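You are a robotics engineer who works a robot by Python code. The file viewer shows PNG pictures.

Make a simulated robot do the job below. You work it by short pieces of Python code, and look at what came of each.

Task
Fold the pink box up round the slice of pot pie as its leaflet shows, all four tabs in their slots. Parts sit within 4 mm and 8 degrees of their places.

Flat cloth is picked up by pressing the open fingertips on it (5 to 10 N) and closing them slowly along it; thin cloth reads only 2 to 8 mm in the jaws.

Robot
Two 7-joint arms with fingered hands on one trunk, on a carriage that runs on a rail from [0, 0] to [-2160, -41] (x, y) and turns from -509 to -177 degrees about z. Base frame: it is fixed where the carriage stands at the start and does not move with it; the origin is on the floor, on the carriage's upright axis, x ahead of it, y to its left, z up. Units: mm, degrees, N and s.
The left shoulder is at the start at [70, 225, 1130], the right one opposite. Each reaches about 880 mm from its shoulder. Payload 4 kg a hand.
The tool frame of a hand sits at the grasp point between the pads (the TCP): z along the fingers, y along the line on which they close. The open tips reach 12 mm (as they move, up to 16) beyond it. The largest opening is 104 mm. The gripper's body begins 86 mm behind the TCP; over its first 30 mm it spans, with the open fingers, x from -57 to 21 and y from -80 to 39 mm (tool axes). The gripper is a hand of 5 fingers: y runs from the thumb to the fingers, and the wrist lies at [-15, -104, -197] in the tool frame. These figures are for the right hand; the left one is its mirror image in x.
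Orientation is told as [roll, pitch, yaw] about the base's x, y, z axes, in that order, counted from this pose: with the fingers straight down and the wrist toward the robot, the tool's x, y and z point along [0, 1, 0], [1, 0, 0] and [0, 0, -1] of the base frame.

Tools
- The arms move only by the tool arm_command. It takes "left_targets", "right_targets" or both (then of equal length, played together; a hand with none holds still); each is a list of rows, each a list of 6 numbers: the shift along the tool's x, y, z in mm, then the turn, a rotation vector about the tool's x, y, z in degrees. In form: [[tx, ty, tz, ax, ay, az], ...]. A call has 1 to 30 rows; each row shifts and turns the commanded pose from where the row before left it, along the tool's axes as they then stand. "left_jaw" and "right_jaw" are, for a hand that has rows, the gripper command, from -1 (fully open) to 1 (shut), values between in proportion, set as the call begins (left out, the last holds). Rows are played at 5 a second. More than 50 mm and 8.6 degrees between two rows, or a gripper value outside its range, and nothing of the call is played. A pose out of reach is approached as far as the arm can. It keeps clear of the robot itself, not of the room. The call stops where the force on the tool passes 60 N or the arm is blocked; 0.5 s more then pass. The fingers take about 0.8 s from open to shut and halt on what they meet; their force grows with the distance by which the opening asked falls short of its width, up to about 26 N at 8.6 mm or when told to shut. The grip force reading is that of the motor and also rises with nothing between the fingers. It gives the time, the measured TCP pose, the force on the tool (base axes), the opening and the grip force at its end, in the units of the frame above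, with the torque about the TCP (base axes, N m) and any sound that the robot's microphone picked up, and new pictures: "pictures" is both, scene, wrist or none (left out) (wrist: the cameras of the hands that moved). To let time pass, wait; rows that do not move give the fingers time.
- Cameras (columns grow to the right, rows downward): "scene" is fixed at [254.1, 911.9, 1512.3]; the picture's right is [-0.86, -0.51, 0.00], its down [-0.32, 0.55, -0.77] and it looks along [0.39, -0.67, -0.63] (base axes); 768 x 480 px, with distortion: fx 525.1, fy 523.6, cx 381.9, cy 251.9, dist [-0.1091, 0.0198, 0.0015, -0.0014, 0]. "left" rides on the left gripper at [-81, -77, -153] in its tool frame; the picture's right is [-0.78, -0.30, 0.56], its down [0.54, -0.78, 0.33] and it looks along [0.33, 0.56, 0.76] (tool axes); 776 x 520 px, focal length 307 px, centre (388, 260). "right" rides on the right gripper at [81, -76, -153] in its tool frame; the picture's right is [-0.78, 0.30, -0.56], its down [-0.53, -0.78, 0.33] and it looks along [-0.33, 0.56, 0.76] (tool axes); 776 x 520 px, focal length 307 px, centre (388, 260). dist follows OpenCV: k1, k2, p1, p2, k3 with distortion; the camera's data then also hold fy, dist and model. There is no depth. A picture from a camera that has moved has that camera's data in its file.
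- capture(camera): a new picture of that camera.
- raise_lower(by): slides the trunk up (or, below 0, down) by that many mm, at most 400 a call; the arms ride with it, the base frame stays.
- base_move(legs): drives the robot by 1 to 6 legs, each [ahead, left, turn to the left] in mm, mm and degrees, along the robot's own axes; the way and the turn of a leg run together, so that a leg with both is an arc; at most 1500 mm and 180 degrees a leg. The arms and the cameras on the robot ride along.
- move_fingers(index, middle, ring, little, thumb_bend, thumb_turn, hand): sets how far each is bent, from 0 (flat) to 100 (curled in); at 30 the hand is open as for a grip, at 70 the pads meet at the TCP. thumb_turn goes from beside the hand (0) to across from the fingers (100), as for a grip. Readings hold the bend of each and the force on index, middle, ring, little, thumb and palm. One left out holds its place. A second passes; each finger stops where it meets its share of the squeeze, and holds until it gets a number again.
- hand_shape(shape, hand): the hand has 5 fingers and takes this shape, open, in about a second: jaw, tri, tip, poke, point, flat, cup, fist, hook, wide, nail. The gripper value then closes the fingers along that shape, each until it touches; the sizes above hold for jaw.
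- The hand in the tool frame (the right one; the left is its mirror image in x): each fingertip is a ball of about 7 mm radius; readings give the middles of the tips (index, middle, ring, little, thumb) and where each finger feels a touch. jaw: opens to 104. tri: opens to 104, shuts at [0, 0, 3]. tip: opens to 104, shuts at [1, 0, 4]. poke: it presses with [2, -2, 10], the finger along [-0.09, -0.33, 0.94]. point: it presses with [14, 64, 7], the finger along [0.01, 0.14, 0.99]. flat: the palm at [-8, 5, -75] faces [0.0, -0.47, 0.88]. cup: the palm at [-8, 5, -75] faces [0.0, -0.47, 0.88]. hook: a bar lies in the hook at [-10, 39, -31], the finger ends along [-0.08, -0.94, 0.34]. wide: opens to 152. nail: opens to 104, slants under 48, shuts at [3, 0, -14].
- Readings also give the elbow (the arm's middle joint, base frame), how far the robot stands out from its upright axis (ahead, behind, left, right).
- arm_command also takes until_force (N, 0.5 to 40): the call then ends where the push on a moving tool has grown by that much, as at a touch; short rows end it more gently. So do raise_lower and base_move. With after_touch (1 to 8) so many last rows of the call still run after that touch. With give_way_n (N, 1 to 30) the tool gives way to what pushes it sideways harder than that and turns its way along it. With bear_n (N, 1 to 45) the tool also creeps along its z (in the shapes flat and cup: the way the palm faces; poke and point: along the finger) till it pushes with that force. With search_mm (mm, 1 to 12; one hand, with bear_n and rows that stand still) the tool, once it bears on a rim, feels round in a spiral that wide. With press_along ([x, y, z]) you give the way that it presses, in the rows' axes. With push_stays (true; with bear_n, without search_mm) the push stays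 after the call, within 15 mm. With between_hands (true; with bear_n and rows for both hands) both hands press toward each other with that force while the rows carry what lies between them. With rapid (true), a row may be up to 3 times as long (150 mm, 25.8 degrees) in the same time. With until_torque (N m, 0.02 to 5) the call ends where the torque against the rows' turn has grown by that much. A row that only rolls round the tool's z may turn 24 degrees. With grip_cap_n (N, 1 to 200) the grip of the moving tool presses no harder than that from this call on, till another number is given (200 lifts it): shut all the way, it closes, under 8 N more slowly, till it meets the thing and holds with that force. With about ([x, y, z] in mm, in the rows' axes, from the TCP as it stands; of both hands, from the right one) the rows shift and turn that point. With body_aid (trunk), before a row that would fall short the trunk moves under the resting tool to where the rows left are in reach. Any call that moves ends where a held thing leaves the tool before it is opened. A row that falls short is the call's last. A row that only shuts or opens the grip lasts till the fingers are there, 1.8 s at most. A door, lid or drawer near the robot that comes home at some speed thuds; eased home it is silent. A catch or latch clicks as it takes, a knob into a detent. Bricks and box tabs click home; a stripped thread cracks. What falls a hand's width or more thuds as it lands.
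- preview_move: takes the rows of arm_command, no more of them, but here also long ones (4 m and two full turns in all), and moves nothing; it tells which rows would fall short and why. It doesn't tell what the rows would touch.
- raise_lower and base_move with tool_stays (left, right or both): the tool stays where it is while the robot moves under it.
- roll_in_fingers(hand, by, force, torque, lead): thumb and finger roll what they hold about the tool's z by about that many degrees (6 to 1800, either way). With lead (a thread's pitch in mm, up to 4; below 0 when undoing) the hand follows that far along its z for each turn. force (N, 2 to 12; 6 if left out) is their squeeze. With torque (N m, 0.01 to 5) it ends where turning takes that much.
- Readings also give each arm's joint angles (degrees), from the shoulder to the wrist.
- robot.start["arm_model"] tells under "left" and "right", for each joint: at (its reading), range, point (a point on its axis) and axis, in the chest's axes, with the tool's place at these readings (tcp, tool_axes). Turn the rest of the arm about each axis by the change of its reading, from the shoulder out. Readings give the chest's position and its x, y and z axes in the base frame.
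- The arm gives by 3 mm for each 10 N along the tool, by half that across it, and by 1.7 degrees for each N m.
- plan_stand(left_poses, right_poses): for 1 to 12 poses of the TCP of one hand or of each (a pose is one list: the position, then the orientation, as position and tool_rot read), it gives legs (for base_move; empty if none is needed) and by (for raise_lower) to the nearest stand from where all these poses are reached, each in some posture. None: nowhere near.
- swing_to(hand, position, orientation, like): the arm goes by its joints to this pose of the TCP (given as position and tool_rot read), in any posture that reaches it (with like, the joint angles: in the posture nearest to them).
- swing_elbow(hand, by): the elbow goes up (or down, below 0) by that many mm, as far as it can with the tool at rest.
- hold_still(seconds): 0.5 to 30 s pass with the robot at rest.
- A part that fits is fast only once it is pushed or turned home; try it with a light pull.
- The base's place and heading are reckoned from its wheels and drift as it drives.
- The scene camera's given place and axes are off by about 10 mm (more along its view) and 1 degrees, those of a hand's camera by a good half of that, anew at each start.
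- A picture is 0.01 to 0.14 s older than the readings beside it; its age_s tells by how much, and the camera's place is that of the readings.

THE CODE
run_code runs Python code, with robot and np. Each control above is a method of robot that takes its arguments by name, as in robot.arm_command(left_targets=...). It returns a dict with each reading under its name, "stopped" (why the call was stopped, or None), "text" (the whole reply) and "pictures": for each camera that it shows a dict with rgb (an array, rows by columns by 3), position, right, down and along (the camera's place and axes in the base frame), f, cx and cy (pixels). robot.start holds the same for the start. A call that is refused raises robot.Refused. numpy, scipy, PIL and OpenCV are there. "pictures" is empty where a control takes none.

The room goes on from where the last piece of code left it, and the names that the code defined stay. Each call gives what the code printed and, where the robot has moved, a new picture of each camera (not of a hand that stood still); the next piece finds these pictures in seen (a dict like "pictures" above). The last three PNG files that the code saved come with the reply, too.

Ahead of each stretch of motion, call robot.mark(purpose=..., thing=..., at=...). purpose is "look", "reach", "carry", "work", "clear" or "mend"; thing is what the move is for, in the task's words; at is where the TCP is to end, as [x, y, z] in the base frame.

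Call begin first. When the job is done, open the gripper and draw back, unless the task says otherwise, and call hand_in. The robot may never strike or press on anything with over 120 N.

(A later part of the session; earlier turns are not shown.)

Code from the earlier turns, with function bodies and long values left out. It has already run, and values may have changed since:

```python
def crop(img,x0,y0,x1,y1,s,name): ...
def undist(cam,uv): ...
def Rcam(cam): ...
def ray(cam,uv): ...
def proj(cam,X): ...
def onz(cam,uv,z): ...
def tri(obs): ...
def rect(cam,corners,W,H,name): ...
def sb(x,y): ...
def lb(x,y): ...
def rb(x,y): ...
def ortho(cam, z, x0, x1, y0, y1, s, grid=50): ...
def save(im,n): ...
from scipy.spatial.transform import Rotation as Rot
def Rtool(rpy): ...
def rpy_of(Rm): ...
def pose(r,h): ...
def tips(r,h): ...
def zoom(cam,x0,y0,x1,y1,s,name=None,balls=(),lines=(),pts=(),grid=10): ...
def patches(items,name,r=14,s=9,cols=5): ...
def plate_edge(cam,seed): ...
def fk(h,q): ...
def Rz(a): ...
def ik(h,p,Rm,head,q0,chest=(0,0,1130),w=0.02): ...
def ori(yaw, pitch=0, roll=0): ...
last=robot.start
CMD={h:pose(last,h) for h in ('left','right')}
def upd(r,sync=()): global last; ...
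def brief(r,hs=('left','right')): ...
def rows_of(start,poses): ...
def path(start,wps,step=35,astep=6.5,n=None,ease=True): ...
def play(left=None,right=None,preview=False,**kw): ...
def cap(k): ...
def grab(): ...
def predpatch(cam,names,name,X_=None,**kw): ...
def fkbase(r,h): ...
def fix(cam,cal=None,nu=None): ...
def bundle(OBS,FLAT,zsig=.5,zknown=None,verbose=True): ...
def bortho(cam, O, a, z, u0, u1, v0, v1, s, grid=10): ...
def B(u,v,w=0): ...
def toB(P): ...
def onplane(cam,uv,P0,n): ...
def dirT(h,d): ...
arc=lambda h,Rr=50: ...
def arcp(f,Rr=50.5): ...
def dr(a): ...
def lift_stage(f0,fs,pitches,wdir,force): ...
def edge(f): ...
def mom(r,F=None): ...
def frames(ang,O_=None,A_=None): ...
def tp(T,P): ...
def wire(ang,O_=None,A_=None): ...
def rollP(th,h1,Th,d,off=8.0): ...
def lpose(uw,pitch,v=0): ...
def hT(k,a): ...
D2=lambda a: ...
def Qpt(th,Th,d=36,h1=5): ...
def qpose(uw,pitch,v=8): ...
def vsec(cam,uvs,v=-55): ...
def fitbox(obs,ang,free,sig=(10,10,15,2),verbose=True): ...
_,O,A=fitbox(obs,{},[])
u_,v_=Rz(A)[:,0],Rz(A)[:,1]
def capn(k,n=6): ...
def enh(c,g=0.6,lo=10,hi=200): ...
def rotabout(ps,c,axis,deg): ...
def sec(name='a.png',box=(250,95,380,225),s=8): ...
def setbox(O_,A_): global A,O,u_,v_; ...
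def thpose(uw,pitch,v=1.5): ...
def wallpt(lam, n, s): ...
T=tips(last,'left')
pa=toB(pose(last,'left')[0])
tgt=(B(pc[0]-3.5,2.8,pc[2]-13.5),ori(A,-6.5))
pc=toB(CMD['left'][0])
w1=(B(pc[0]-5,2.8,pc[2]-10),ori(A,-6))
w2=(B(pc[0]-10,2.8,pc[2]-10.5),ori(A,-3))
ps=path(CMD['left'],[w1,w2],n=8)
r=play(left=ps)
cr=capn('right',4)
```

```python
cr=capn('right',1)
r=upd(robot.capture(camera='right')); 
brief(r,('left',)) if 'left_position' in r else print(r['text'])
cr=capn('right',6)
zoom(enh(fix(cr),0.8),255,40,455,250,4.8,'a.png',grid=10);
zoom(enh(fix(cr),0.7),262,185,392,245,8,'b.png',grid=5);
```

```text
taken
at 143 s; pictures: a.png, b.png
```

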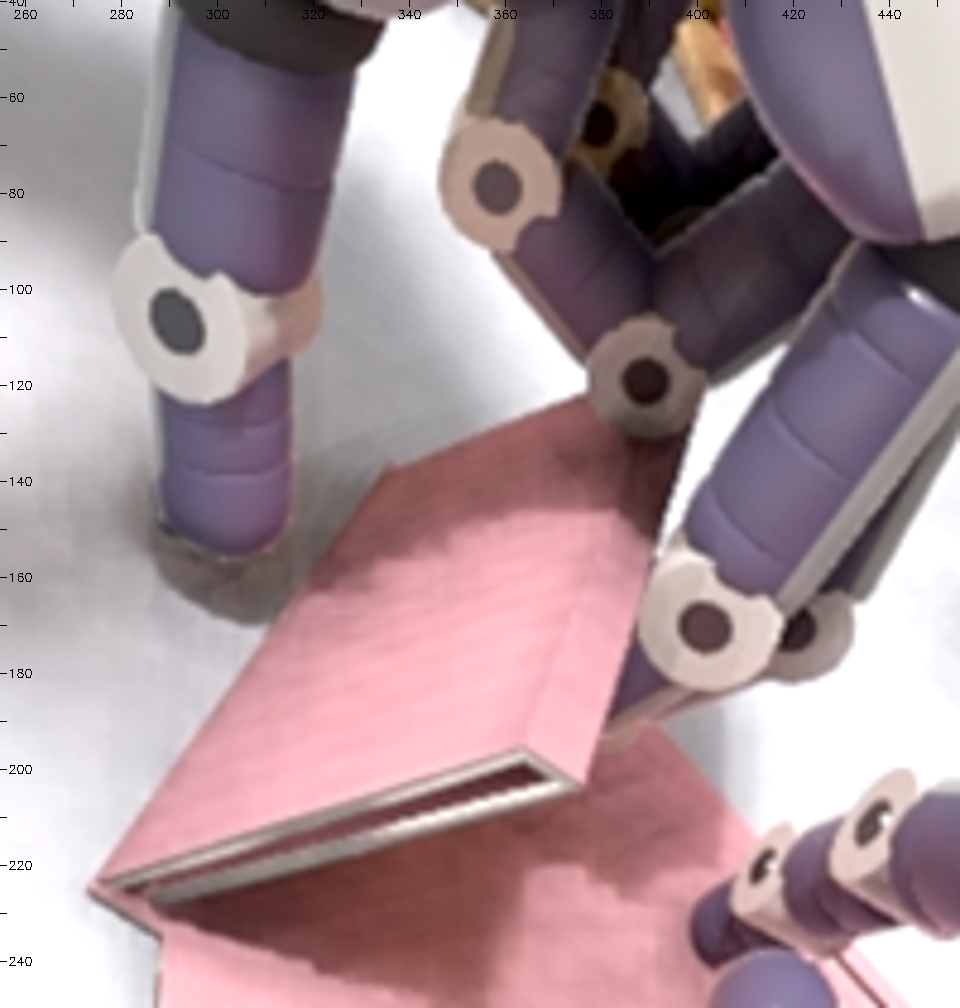

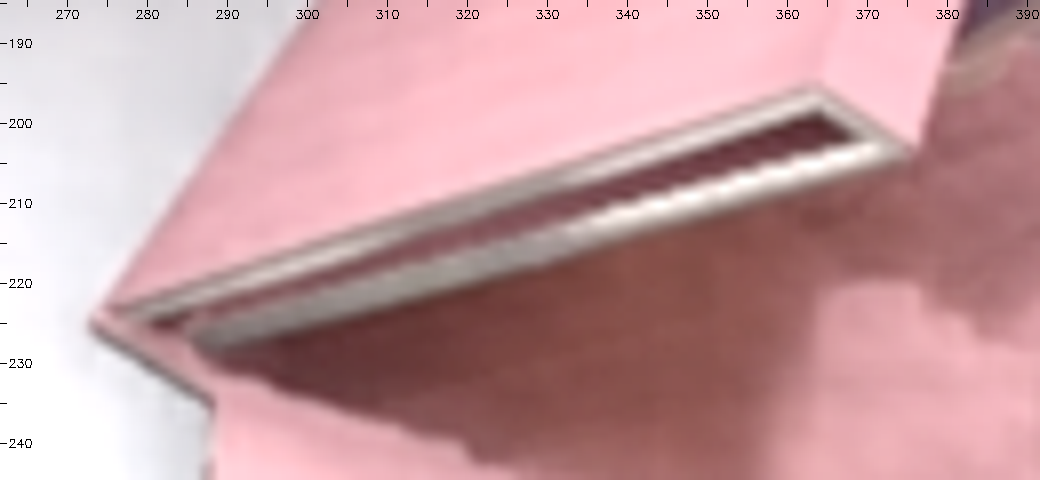

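```python
pts={'fl0':(272.7,225.3),'wallbot':(276.7,223.7),'flapbot':(286.3,227),'stripTopL':(363.7,194.7),'stripTopR':(376.7,203.7),'inL':(364,198.7),'inR':(369.3,202)}
print({k:vsec(cr,[p],-54)[0][[0,2]].tolist() for k,p in pts.items()})
print('DIP,PIP',vsec(cr,[(358,78.5),(389,119)],17))
r=upd(robot.hold_still(seconds=0.5)); brief(r); print(r['left_bend'],r['left_fingertips'],toB(pose(r,'left')[0]),toB(CMD['left'][0]))
```

```text
{'fl0': [-1.8, -2.2], 'wallbot': [-0.7, 0.2], 'flapbot': [3.9, 1.8], 'stripTopL': [22.2, 43.3], 'stripTopR': [29.0, 43.6], 'inL': [23.4, 41.8], 'inR': [26.1, 42.1]}
DIP,PIP [[-8.2 17.  56.4]
 [17.7 17.  51. ]]
t 143.5 stopped: None
left [531.7, 498.8, 871.9] [0.9, 1.5, -21.6] F [0.9, 3.8, 15.4] w 27.8 ff [14.7, 3.4, 9.7, 0.1, 0.1, 0.1] q [64.8, 10.2, -34.3, 50.0, 57.5, -77.0, -38.2]
right [592.1, 407.5, 850.5] [-0.1, -14.9, 67.7] F [1.4, 1.0, 6.9] w 96.2 ff [7.5, 0.0, 0.0, 0.0, 0.1, 0.0] q [83.8, 22.3, -100.6, 72.6, -123.2, 29.5, -139.8]
  | left_mean force: [0.52, 0.78, 17.53]
  | left_touch: [[-12.6, 27.3, 9.4], [11.5, 24.5, 11.3], [29.0, 29.3, -30.1], -, -]
  | right_mean force: [2.15, 1.22, 7.12]
  | right_touch: [[14.6, 60.9, 4.0], -, -, -, -]
[56.0, 56.0, 92.0, 100.0, 62.0, 100.0] [[-10.5, 27.1, 1.7], [7.1, 26.1, 2.9], [24.6, -13.6, -49.1], [35.7, -9.2, -66.8], [2.4, -14.0, 1.3]] [-4.11965488  2.89538253 11.16585165] [-5.4  2.8 -0.7]
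at 144 s; pictures: scene, right
```

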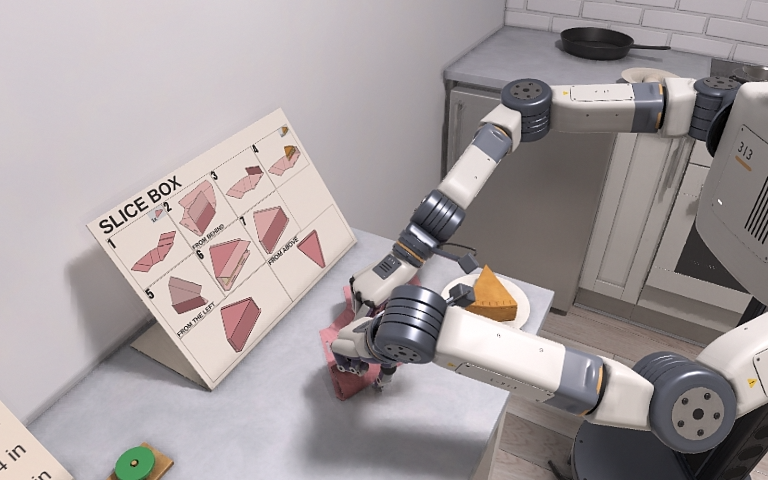

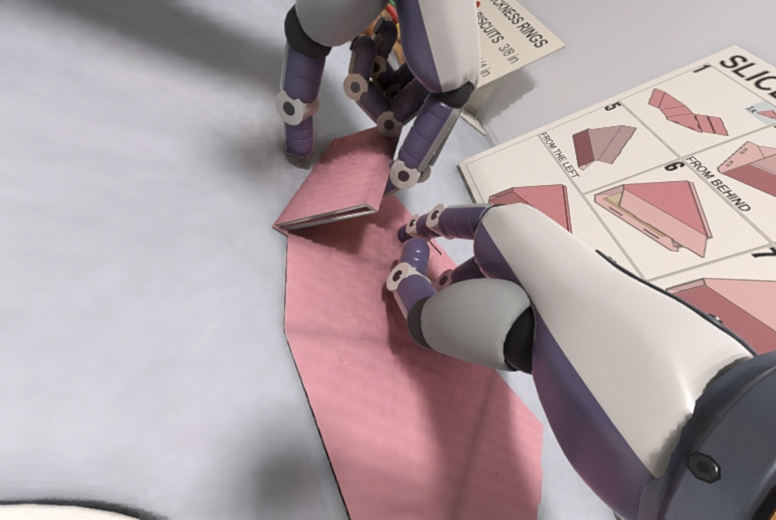

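```python
robot.mark(purpose='mend',thing='pink box: back wall tabs',at=B(-45,-8,72).round().tolist())
wps=[(B(-3,2.8,12),ori(A,-1)),(B(21,2.8,52),ori(A,2)),(B(16,0,70),ori(A,5)),(B(-45,-8,72),ori(A,10))]
ps=path(CMD['left'],wps,step=15)
print(len(ps))
r=play(left=ps); brief(r,('left',))
r=upd(robot.hand_shape(shape='flat',hand='left')); brief(r,('left',)); print(r['left_bend'],r['left_fingertips'],toB(pose(r,'left')[0]))
T=tips(last,'left'); print([toB(t).round(1) for t in T])
cr=capn('right',4)
zoom(enh(fix(cr),0.8),235,0,495,250,4,'a.png',grid=10,balls=[(T[0],7)]);
```

```text
11
t 146.5 stopped: None
left [489.8, 500.7, 933.7] [0.1, -9.8, -21.9] F [0.3, -0.3, 0.7] w 30.4 ff [0.0, 0.0, 0.1, 0.0, 0.0, 0.0] q [57.6, 18.8, -25.8, 70.7, 64.1, -80.3, -34.1]
  | right_touch: [[14.6, 60.2, 3.9], -, -, -, -]
  | left joints allow a turn about the tool's z of: [50.0, -150.0]
t 147.4 stopped: None
left [490.2, 500.5, 933.7] [0.1, -9.6, -22.1] F [-0.3, 1.3, 0.0] w 96.1 ff [0.1, 0.0, 0.0, 0.0, 0.0, 0.0] q [57.7, 18.7, -25.8, 70.5, 64.1, -80.3, -34.1]
  | right_touch: [[13.6, 61.0, 5.4], -, -, -, -]
[3.0, 4.0, 7.0, 13.0, 34.0, 12.0] [[-11.8, 93.1, -20.5], [10.9, 99.3, -13.4], [32.2, 90.4, -15.5], [56.9, 67.0, -27.1], [-45.1, 54.2, -45.2]] [-43.20557951 -11.15561373  72.96585165]
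[array([ 45.2, -23. , 108.7]), array([ 52.5,  -0.2, 102.8]), array([ 43.3,  21. , 103.4]), array([ 18.3,  45.7, 111. ]), array([  2.7, -56.3, 126.5])]
at 147 s; pictures: scene, right, left, a.png
```

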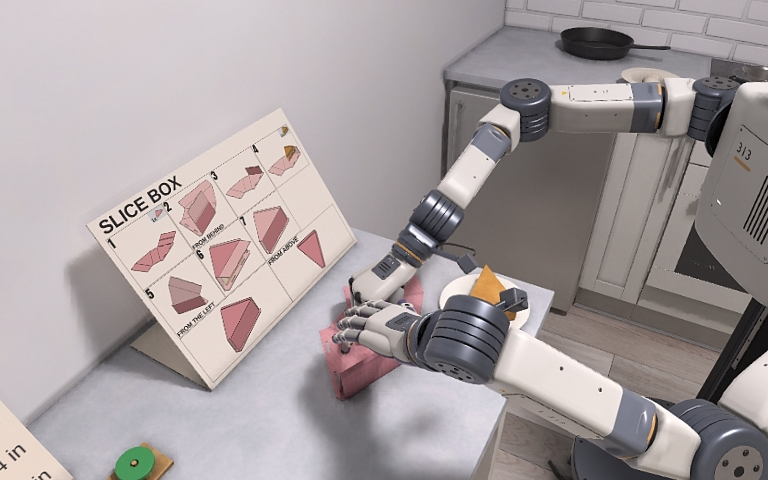

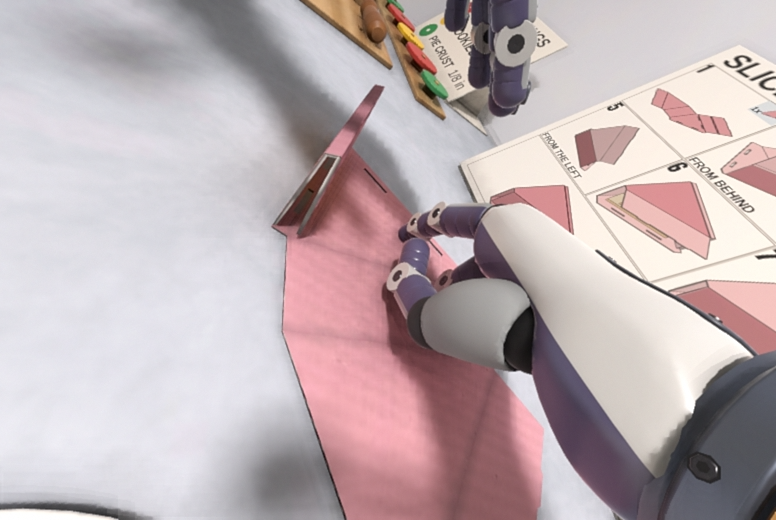

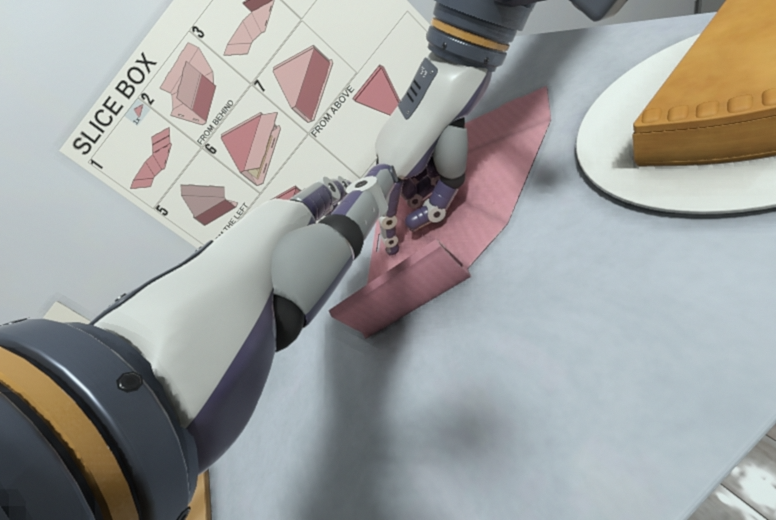

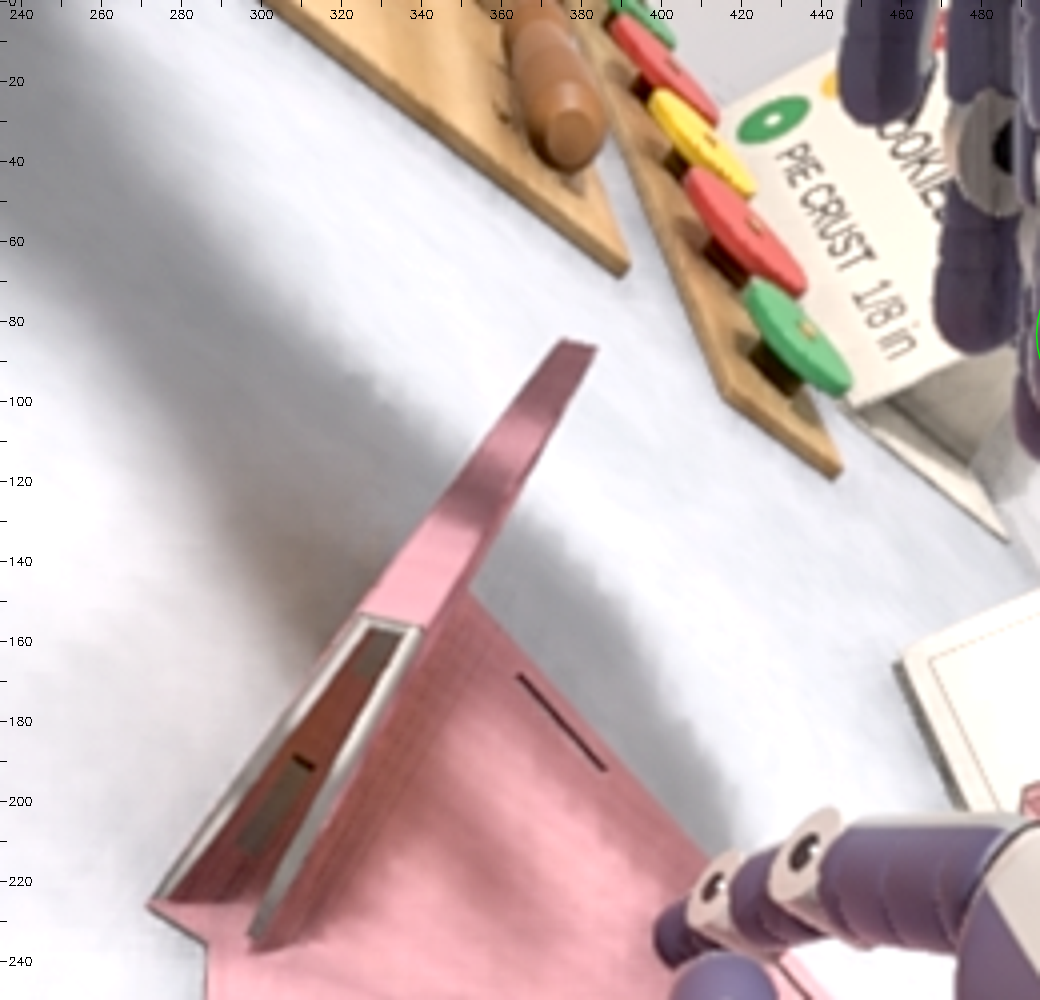

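```python
cr=capn('right',10)
zoom(enh(fix(cr),0.7),265,145,365,245,10,'a.png',grid=5);
```

```text
at 147 s; pictures: a.png
```

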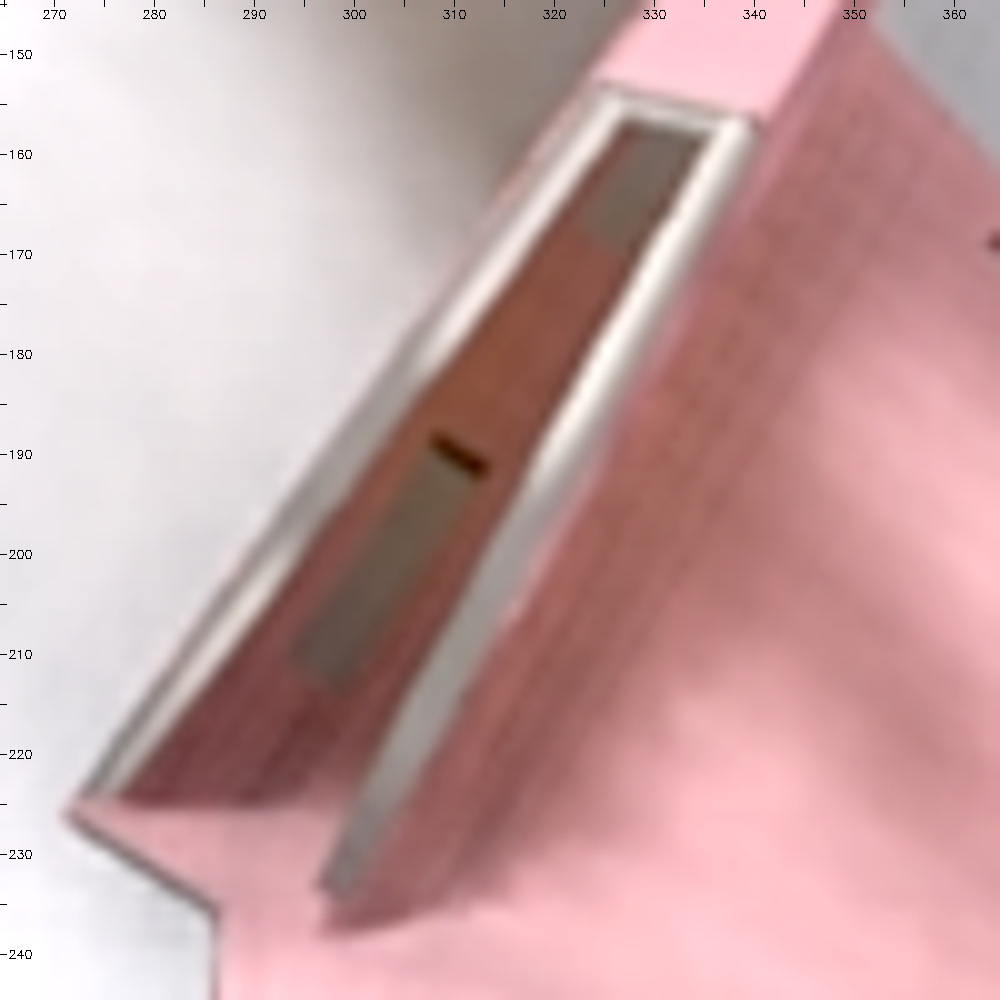

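```python
def section(cam,wb,fb,tl,tr,v=-54):
    P=vsec2(cam,[wb,fb,tl,tr],v); P=P-P[0]
    wbp,fbp,TL,TR=P
    d=TR-TL; tilt=np.degrees(np.arctan2(d[1],d[0]))
    lam=np.degrees(np.arctan2(TL[0]+0.9,TL[1])); e=TR-[0.9,0]-fbp; phi=np.degrees(np.arctan2(e[0],e[1]))
    H1=90-(tilt+lam); H2=180+(phi-lam)-H1
    print('lam %.1f tilt %.1f phi %.1f f %.2f h %.2f H1 %.1f H2 %.1f'%(lam,tilt,phi,fbp[0],fbp[1],H1,H2),'Lw %.1f Lf %.1f strip %.1f'%(np.linalg.norm(TL+[0.9,0]),np.linalg.norm(e),np.linalg.norm(d)))
def vsec2(cam,uvs,v): return toB(onplane(fix(cam),uvs,B(0,v,0),v_))[:,[0,2]]
section(cr,(274.5,224),(298,234),(324,152.3),(341,156.5))
```

```text
lam 1.8 tilt 27.4 phi -6.8 f 11.67 h 2.90 H1 60.8 H2 110.5 Lw 48.6 Lf 49.2 strip 6.9
at 147 s; pictures: none, as the robot has not moved
```

```python
ANV=np.array([20,78,-17.5])
def anv(uw,pitch=30,v=15,roll=7.5):
    Rm=Rot.from_rotvec(np.radians(roll)*u_).as_matrix()@ori(A,pitch)
    return (B(uw[0],v,uw[1])-Rm@ANV,Rm)
CMD['left']=pose(last,'left') if 'left_position' in last else CMD['left']
g=anv((8.0,57.5))
ps=path(CMD['left'],[g],step=14,astep=5); print(len(ps),toB(g[0]))
robot.mark(purpose='reach',thing='top fold of the back wall',at=g[0].round().tolist())
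r=play(left=ps); brief(r,('left',)); print(r['left_fingertips'],toB(pose(r,'left')[0]))
T=tips(last,'left'); print([toB(t).round(1) for t in T])
cr=capn('right',4)
zoom(enh(fix(cr),0.8),255,20,475,250,4.4,'a.png',grid=10,balls=[(t,7) for t in T[:4]]);
```

```text
7 [-50.7999815    2.23980674   1.19733892]
t 149.3 stopped: None
left [486.3, 517.4, 862.1] [9.0, -30.1, -26.4] F [-0.4, -0.2, -0.6] w 0.1 ff [0.0, 0.0, 0.0, 0.0, 0.1, 0.0] q [39.5, 20.5, -16.2, 74.3, 76.2, -60.1, -58.7]
  | right_touch: [[12.7, 61.5, 5.3], -, -, -, -]
  | left joints allow a turn about the tool's z of: [120.0, -100.0]
[[-11.6, 95.3, -25.5], [10.4, 106.1, -19.3], [31.8, 98.2, -24.2], [54.6, 74.9, -36.1], [-41.3, 55.9, -47.3]] [-53.1818734    3.03218245   1.36585165]
[array([ 16.2, -17.7,  69.4]), array([28.5,  4.2, 72.5]), array([19.2, 25.3, 75.6]), array([-7.1, 48. , 77.2]), array([-28.7, -47.1,  64.2])]
at 149 s; pictures: scene, right, left, a.png
```

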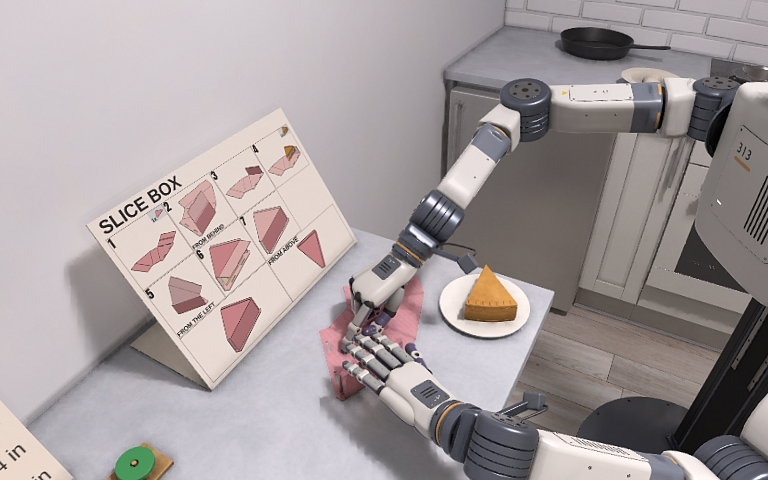

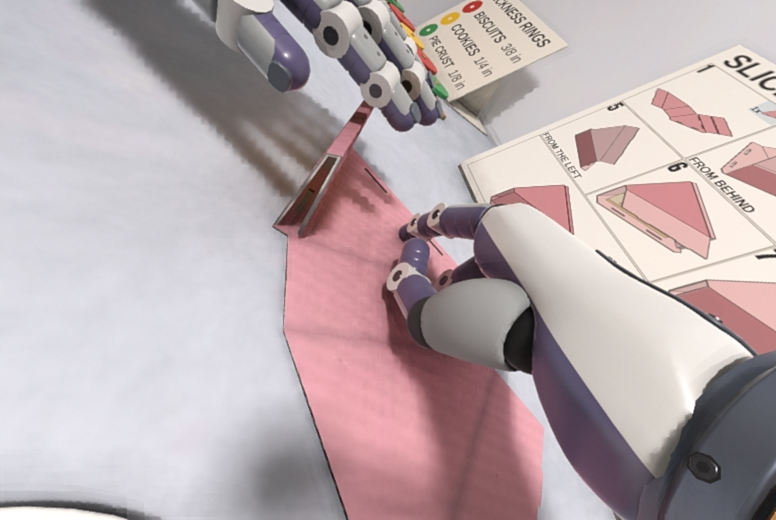

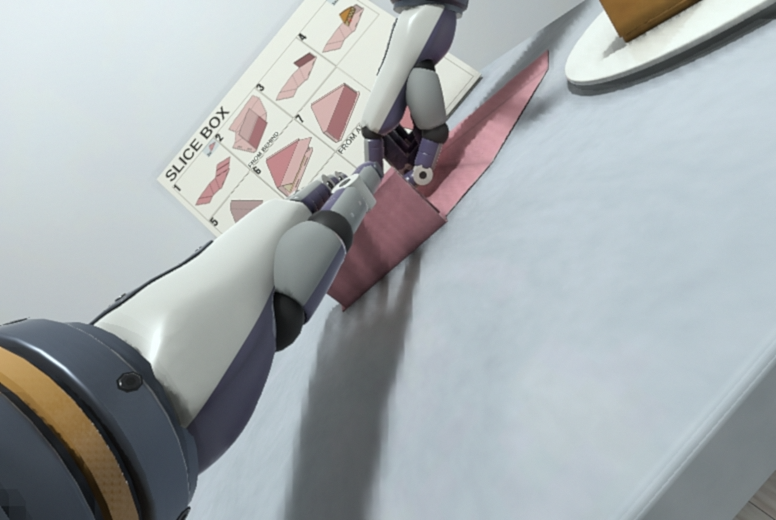

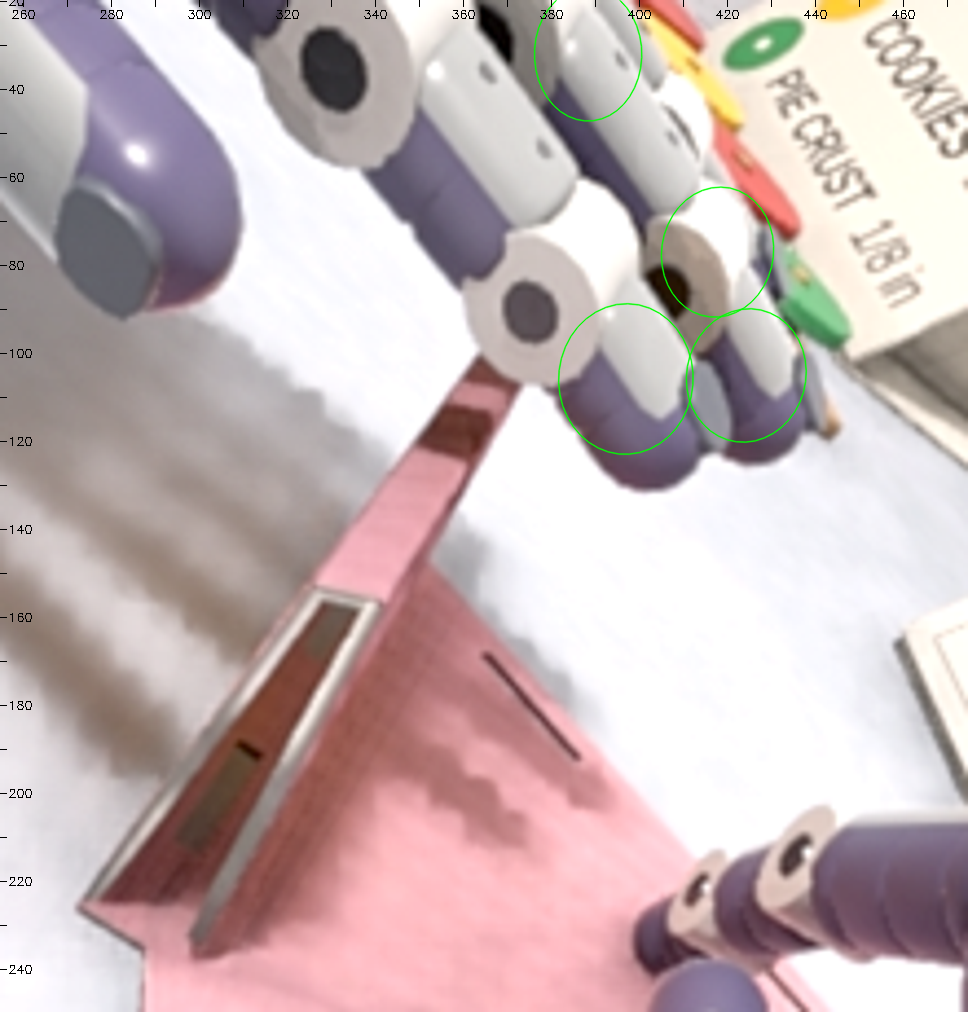

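```python
print('index PIP,DIP',vsec(cr,[(331,35.5),(375,91)],-25),'tip',vsec(cr,[(401,114)],-17.7))
print('index under',vsec(cr,[(340,64),(361,86),(384,112)],-17))
print('middle DIP',vsec(cr,[(406,86)],-4),'tip',vsec(cr,[(425.5,110.5)],4.2))
section(cr,(276,224),(299.5,234),(326,152.3),(343,156.7))
print(vsec(cr,[(276,224),(343,156.7)],-54), last['left_bend'])
```

```text
index PIP,DIP [[-20.3 -25.   74.6]
 [  4.7 -25.   70.1]] tip [[ 19.9 -17.7  68. ]]
index under [[-13.3 -17.   66.2]
 [ -1.3 -17.   65.2]
 [ 13.3 -17.   63.3]]
middle DIP [[15.1 -4.  75.1]] tip [[30.9  4.2 71.1]]
lam 1.9 tilt 26.7 phi -6.7 f 11.72 h 2.92 H1 61.5 H2 110.0 Lw 48.8 Lf 49.3 strip 6.9
[[  1.8 -54.   -0.2]
 [  8.7 -54.   51.7]] [0.0, 0.0, 0.0, 1.0, 32.0, 0.0]
at 149 s; pictures: none, as the robot has not moved
```

```python
pL,RL=pose(last,'left'); pC,RC_=CMD['left']
ANV=RC_.T@(B(12,-17.7,63.3)-pC); print(ANV)
def anv(uw,pitch=30,v=-22):
    Rm=ori(A,pitch); return (B(uw[0],v,uw[1])-Rm@ANV,Rm)
g=anv((8.7,51.6),29)
ps=path(CMD['left'],[anv((8.7,56),29),g],n=6)
r=play(left=ps); brief(r,('left',)); print(r['left_fingertips'],toB(pose(r,'left')[0]),toB(CMD['left'][0]))
cr=capn('right',6)
zoom(enh(fix(cr),0.8),255,60,435,250,5.3,'a.png',grid=10);
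```

```text
[-11.66319505  86.47339496 -24.17635058]
t 150.9 stopped: None
left [478.8, 508.8, 849.6] [0.1, -29.3, -22.4] F [0.4, 0.5, -0.3] w 0.1 ff [0.2, 0.1, 0.0, 0.0, 0.0, 0.0] q [39.7, 20.2, -16.0, 71.9, 78.2, -63.2, -54.9]
  | right_touch: [[13.8, 61.9, 3.4], -, -, -, -]
  | left joints allow a turn about the tool's z of: [70.0, -220.0]
[[-11.6, 97.3, -25.2], [10.4, 106.1, -19.3], [31.8, 98.2, -24.2], [54.6, 74.9, -36.1], [-41.3, 55.9, -47.3]] [-56.8917793   -7.75886005 -11.13414835] [-55.21040803 -10.33680495 -11.46824643]
at 151 s; pictures: scene, left, a.png
```

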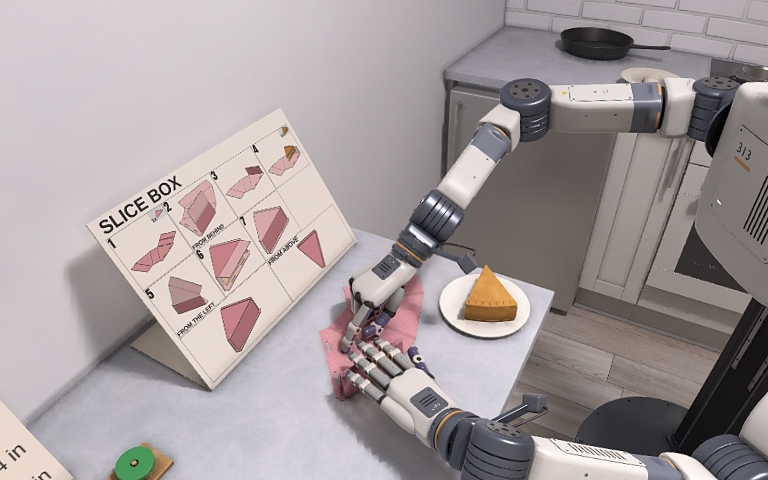

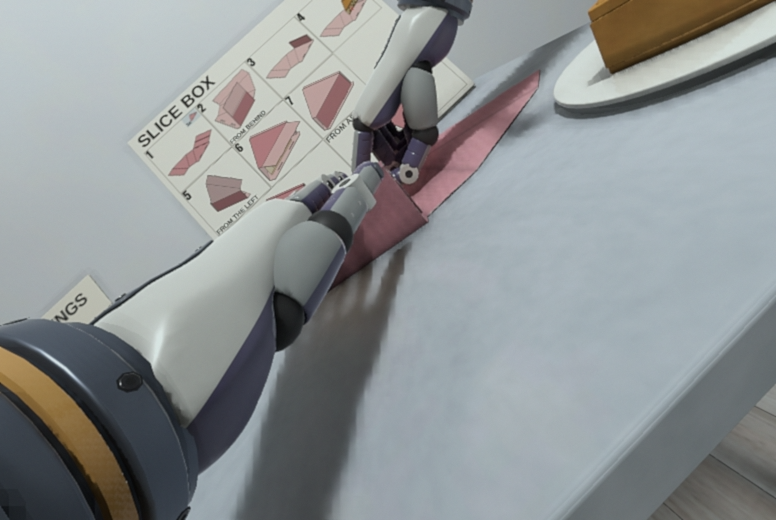

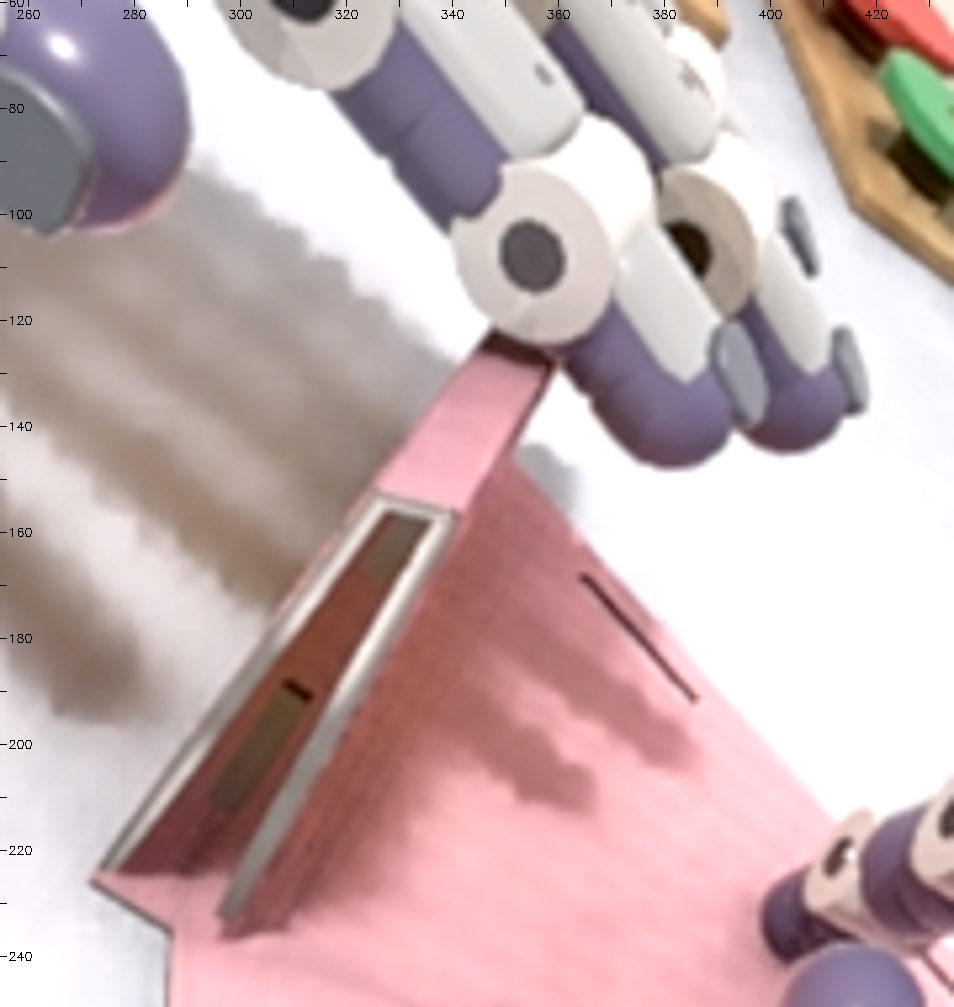

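```python
cr=capn('right',10)
zoom(enh(fix(cr),0.7),265,145,365,245,10,'a.png',grid=5);
section(cr,(275.5,223.5),(297.3,232.7),(325.3,152),(342,156.5))
r=last; print(r['left_finger forces'],r['left_touch'] if 'left_touch' in r else '')
print('index DIP',vsec(cr,[(355,108)],-27),'tip',vsec(cr,[(380,133)],-19.5),'under',vsec(cr,[(362,131)],-19))
```

```text
lam 1.9 tilt 26.1 phi -5.7 f 10.80 h 2.74 H1 62.1 H2 110.3 Lw 48.5 Lf 49.0 strip 6.8
[0.2, 0.1, 0.0, 0.0, 0.0, 0.0] 
index DIP [[  2.2 -27.   59.5]] tip [[ 17.8 -19.5  55.3]] under [[ 10.5 -19.   50. ]]
at 151 s; pictures: a.png
```

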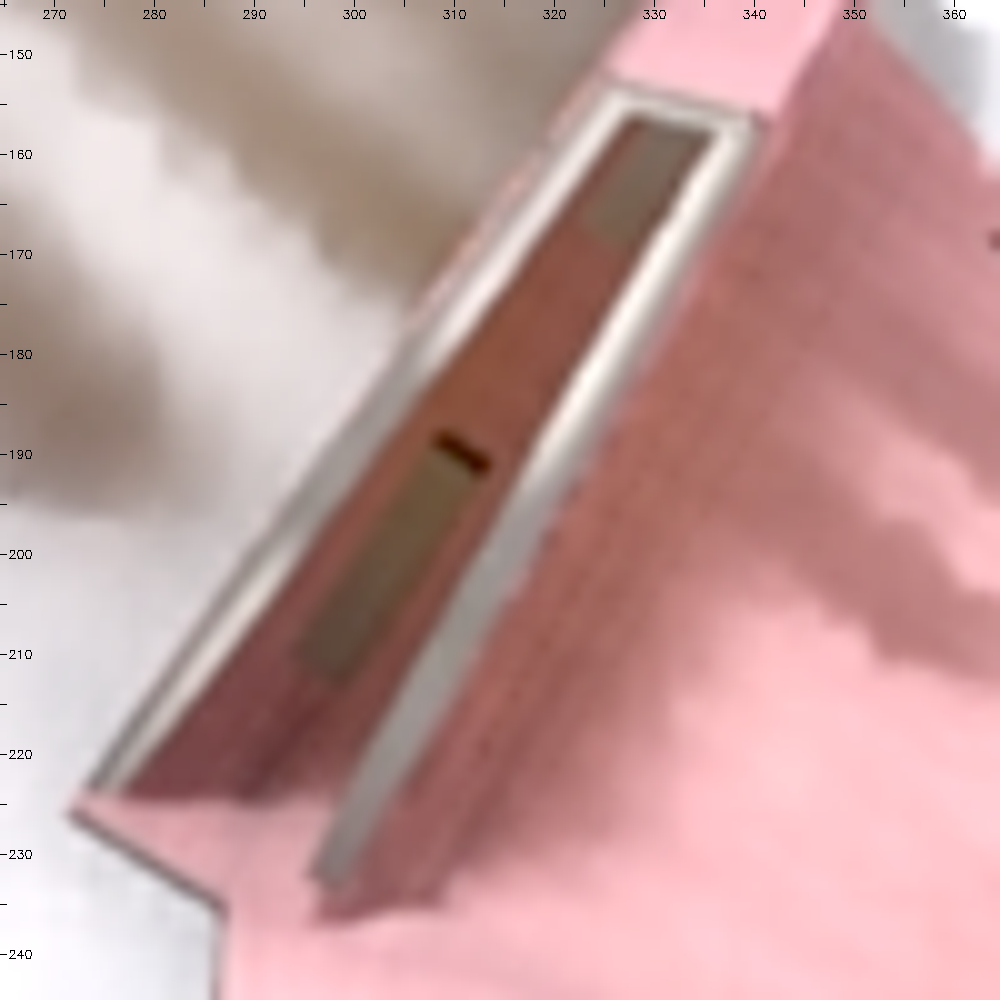

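```python
def anv(uw,pitch=24,v=-22,dyaw=-6):
    Rm=ori(A+dyaw,pitch); return (B(uw[0],v,uw[1])-Rm@ANV,Rm)
robot.mark(purpose='work',thing='top fold of the back wall',at=anv((17,53))[0].round().tolist())
r=play(left=path(CMD['left'],[anv((8.7,55))],n=3))
r=upd(robot.move_fingers(hand='left',little=17)); brief(r,('left',)); print(r['left_bend'],r['left_fingertips'])
T=tips(last,'left'); print([toB(t).round(1) for t in T])
cr=capn('right',6); cs=capn('scene',3)
zoom(enh(fix(cr),0.8),255,50,435,250,5.2,'a.png',grid=10,balls=[(t,7) for t in T[:4]]);
zoom(fix(cs),315,325,415,410,10,'b.png',balls=[(t,7) for t in T[:4]]);
```

```text
t 153.3 stopped: None
left [477.9, 514.0, 859.6] [0.2, -24.6, -28.3] F [0.3, -0.5, 2.2] w 39.0 ff [0.1, 0.0, 0.0, 2.5, 0.0, 0.1] q [46.1, 20.5, -18.6, 65.8, 79.4, -70.4, -57.6]
  | left_mean force: [0.1, 0.06, 0.45]
  | left_touch: [-, -, -, [55.4, 71.3, -23.2], -]
  | right_mean force: [-0.11, -1.14, 6.23]
  | right_touch: [[13.8, 62.0, 4.1], -, -, -, -]
[0.0, 0.0, 0.0, 17.0, 32.0, 0.0] [[-11.6, 97.3, -25.2], [10.4, 106.1, -19.3], [31.8, 98.2, -24.2], [50.2, 65.7, -25.2], [-41.1, 56.7, -46.9]]
[array([ 16.6, -23.3,  62.2]), array([29.3, -2.5, 60.6]), array([22.4, 19.7, 61.8]), array([-5.4, 41.2, 49.3]), array([-32.2, -47.8,  65. ])]
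at 153 s; pictures: scene, left, a.png, b.png
```

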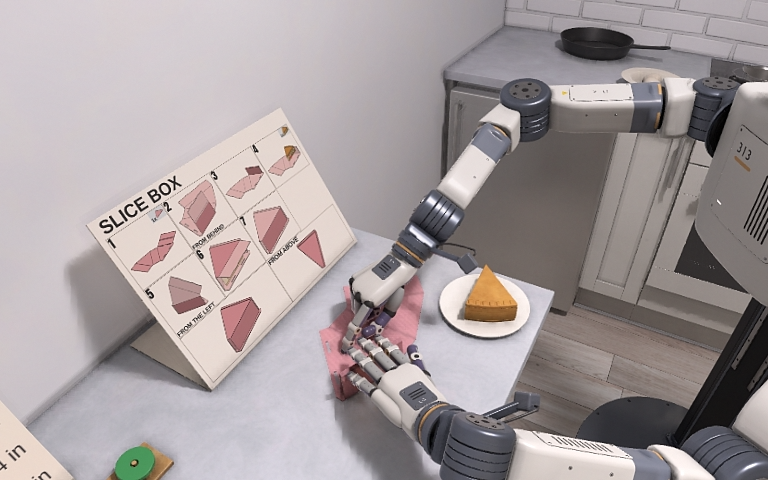

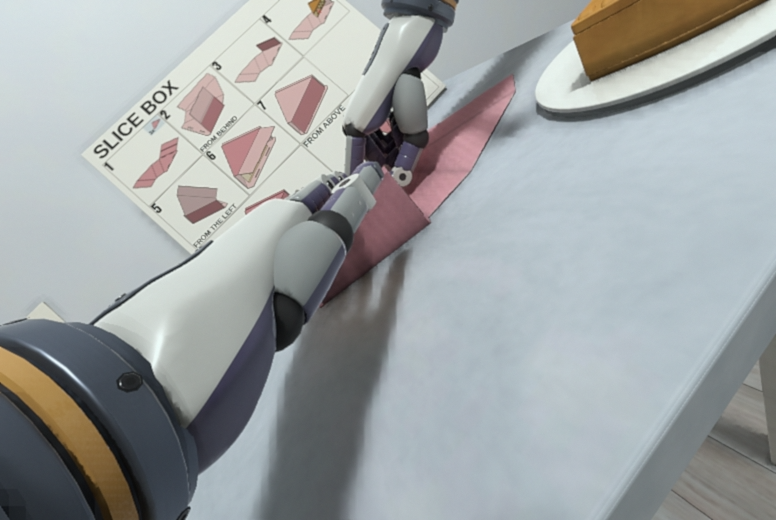

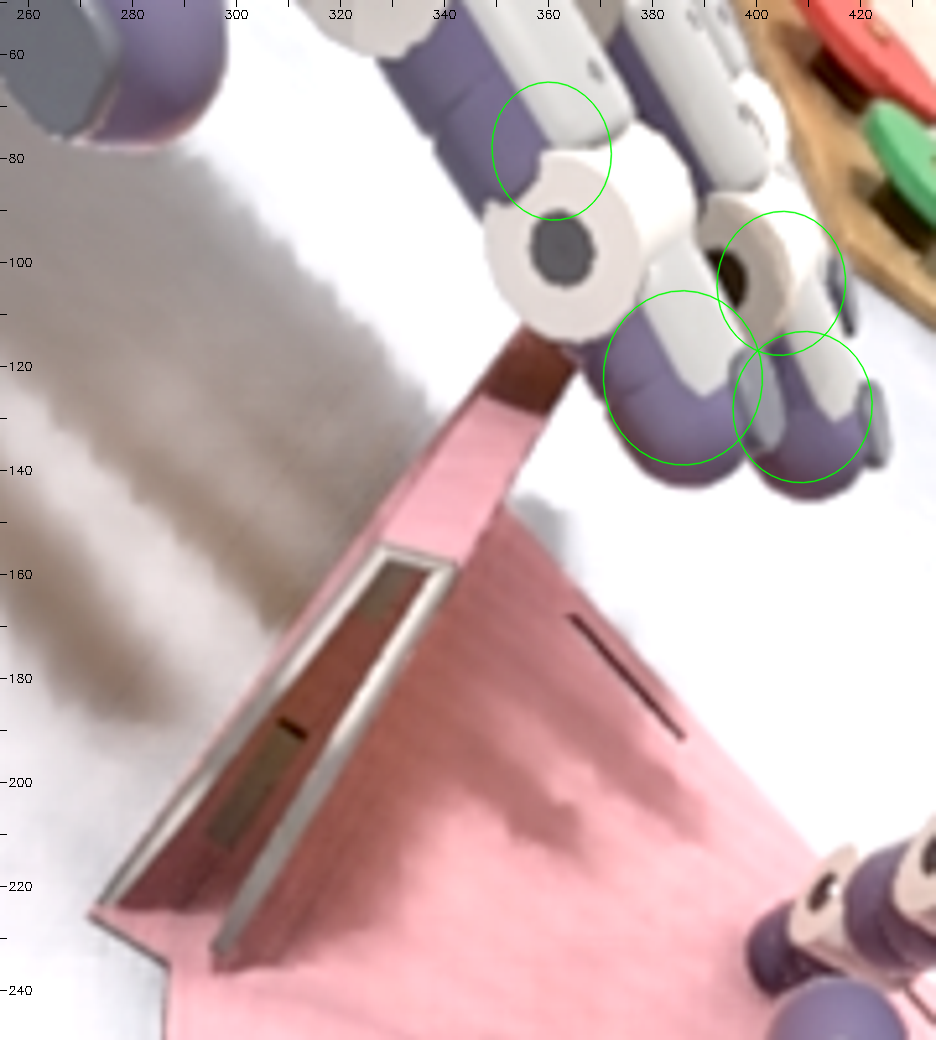

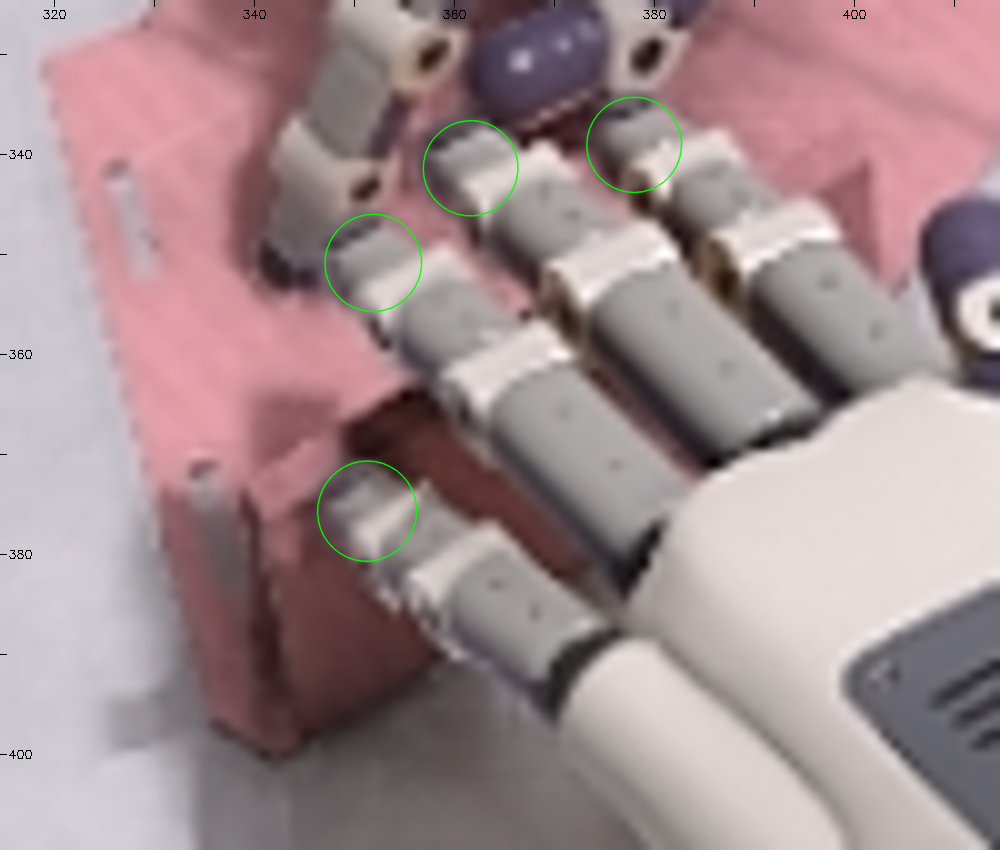

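```python
r=play(left=path(CMD['left'],[anv((16.7,52.3))],n=5)); brief(r,('left',)); print(r['left_bend'],r['left_fingertips'])
T=tips(last,'left'); print([toB(t).round(1) for t in T])
cr=capn('right',8)
zoom(enh(fix(cr),0.8),265,90,425,250,6.3,'a.png',grid=5);
```

```text
t 154.7 stopped: None
left [484.4, 511.8, 855.8] [0.0, -24.5, -28.2] F [-2.7, 0.4, 0.6] w 39.0 ff [0.0, 0.0, 0.0, 2.4, 0.0, 0.0] q [46.6, 19.6, -19.0, 64.4, 78.9, -69.8, -58.0]
  | left_touch: [-, -, -, [52.3, 71.9, -25.0], -]
  | right_touch: [[14.1, 62.9, 4.2], -, -, -, -]
  | left joints allow a turn about the tool's z of: [50.0, -200.0]
[0.0, 0.0, 0.0, 13.0, 32.0, 0.0] [[-11.6, 97.3, -25.2], [10.4, 106.1, -19.3], [31.8, 98.2, -24.2], [51.5, 68.1, -26.5], [-41.1, 56.7, -46.9]]
[array([ 23.6, -22.7,  58.3]), array([36.3, -1.9, 56.6]), array([29.4, 20.3, 57.8]), array([ 3.3, 42.9, 47.4]), array([-25.2, -47.1,  61.3])]
at 155 s; pictures: scene, left, a.png
```

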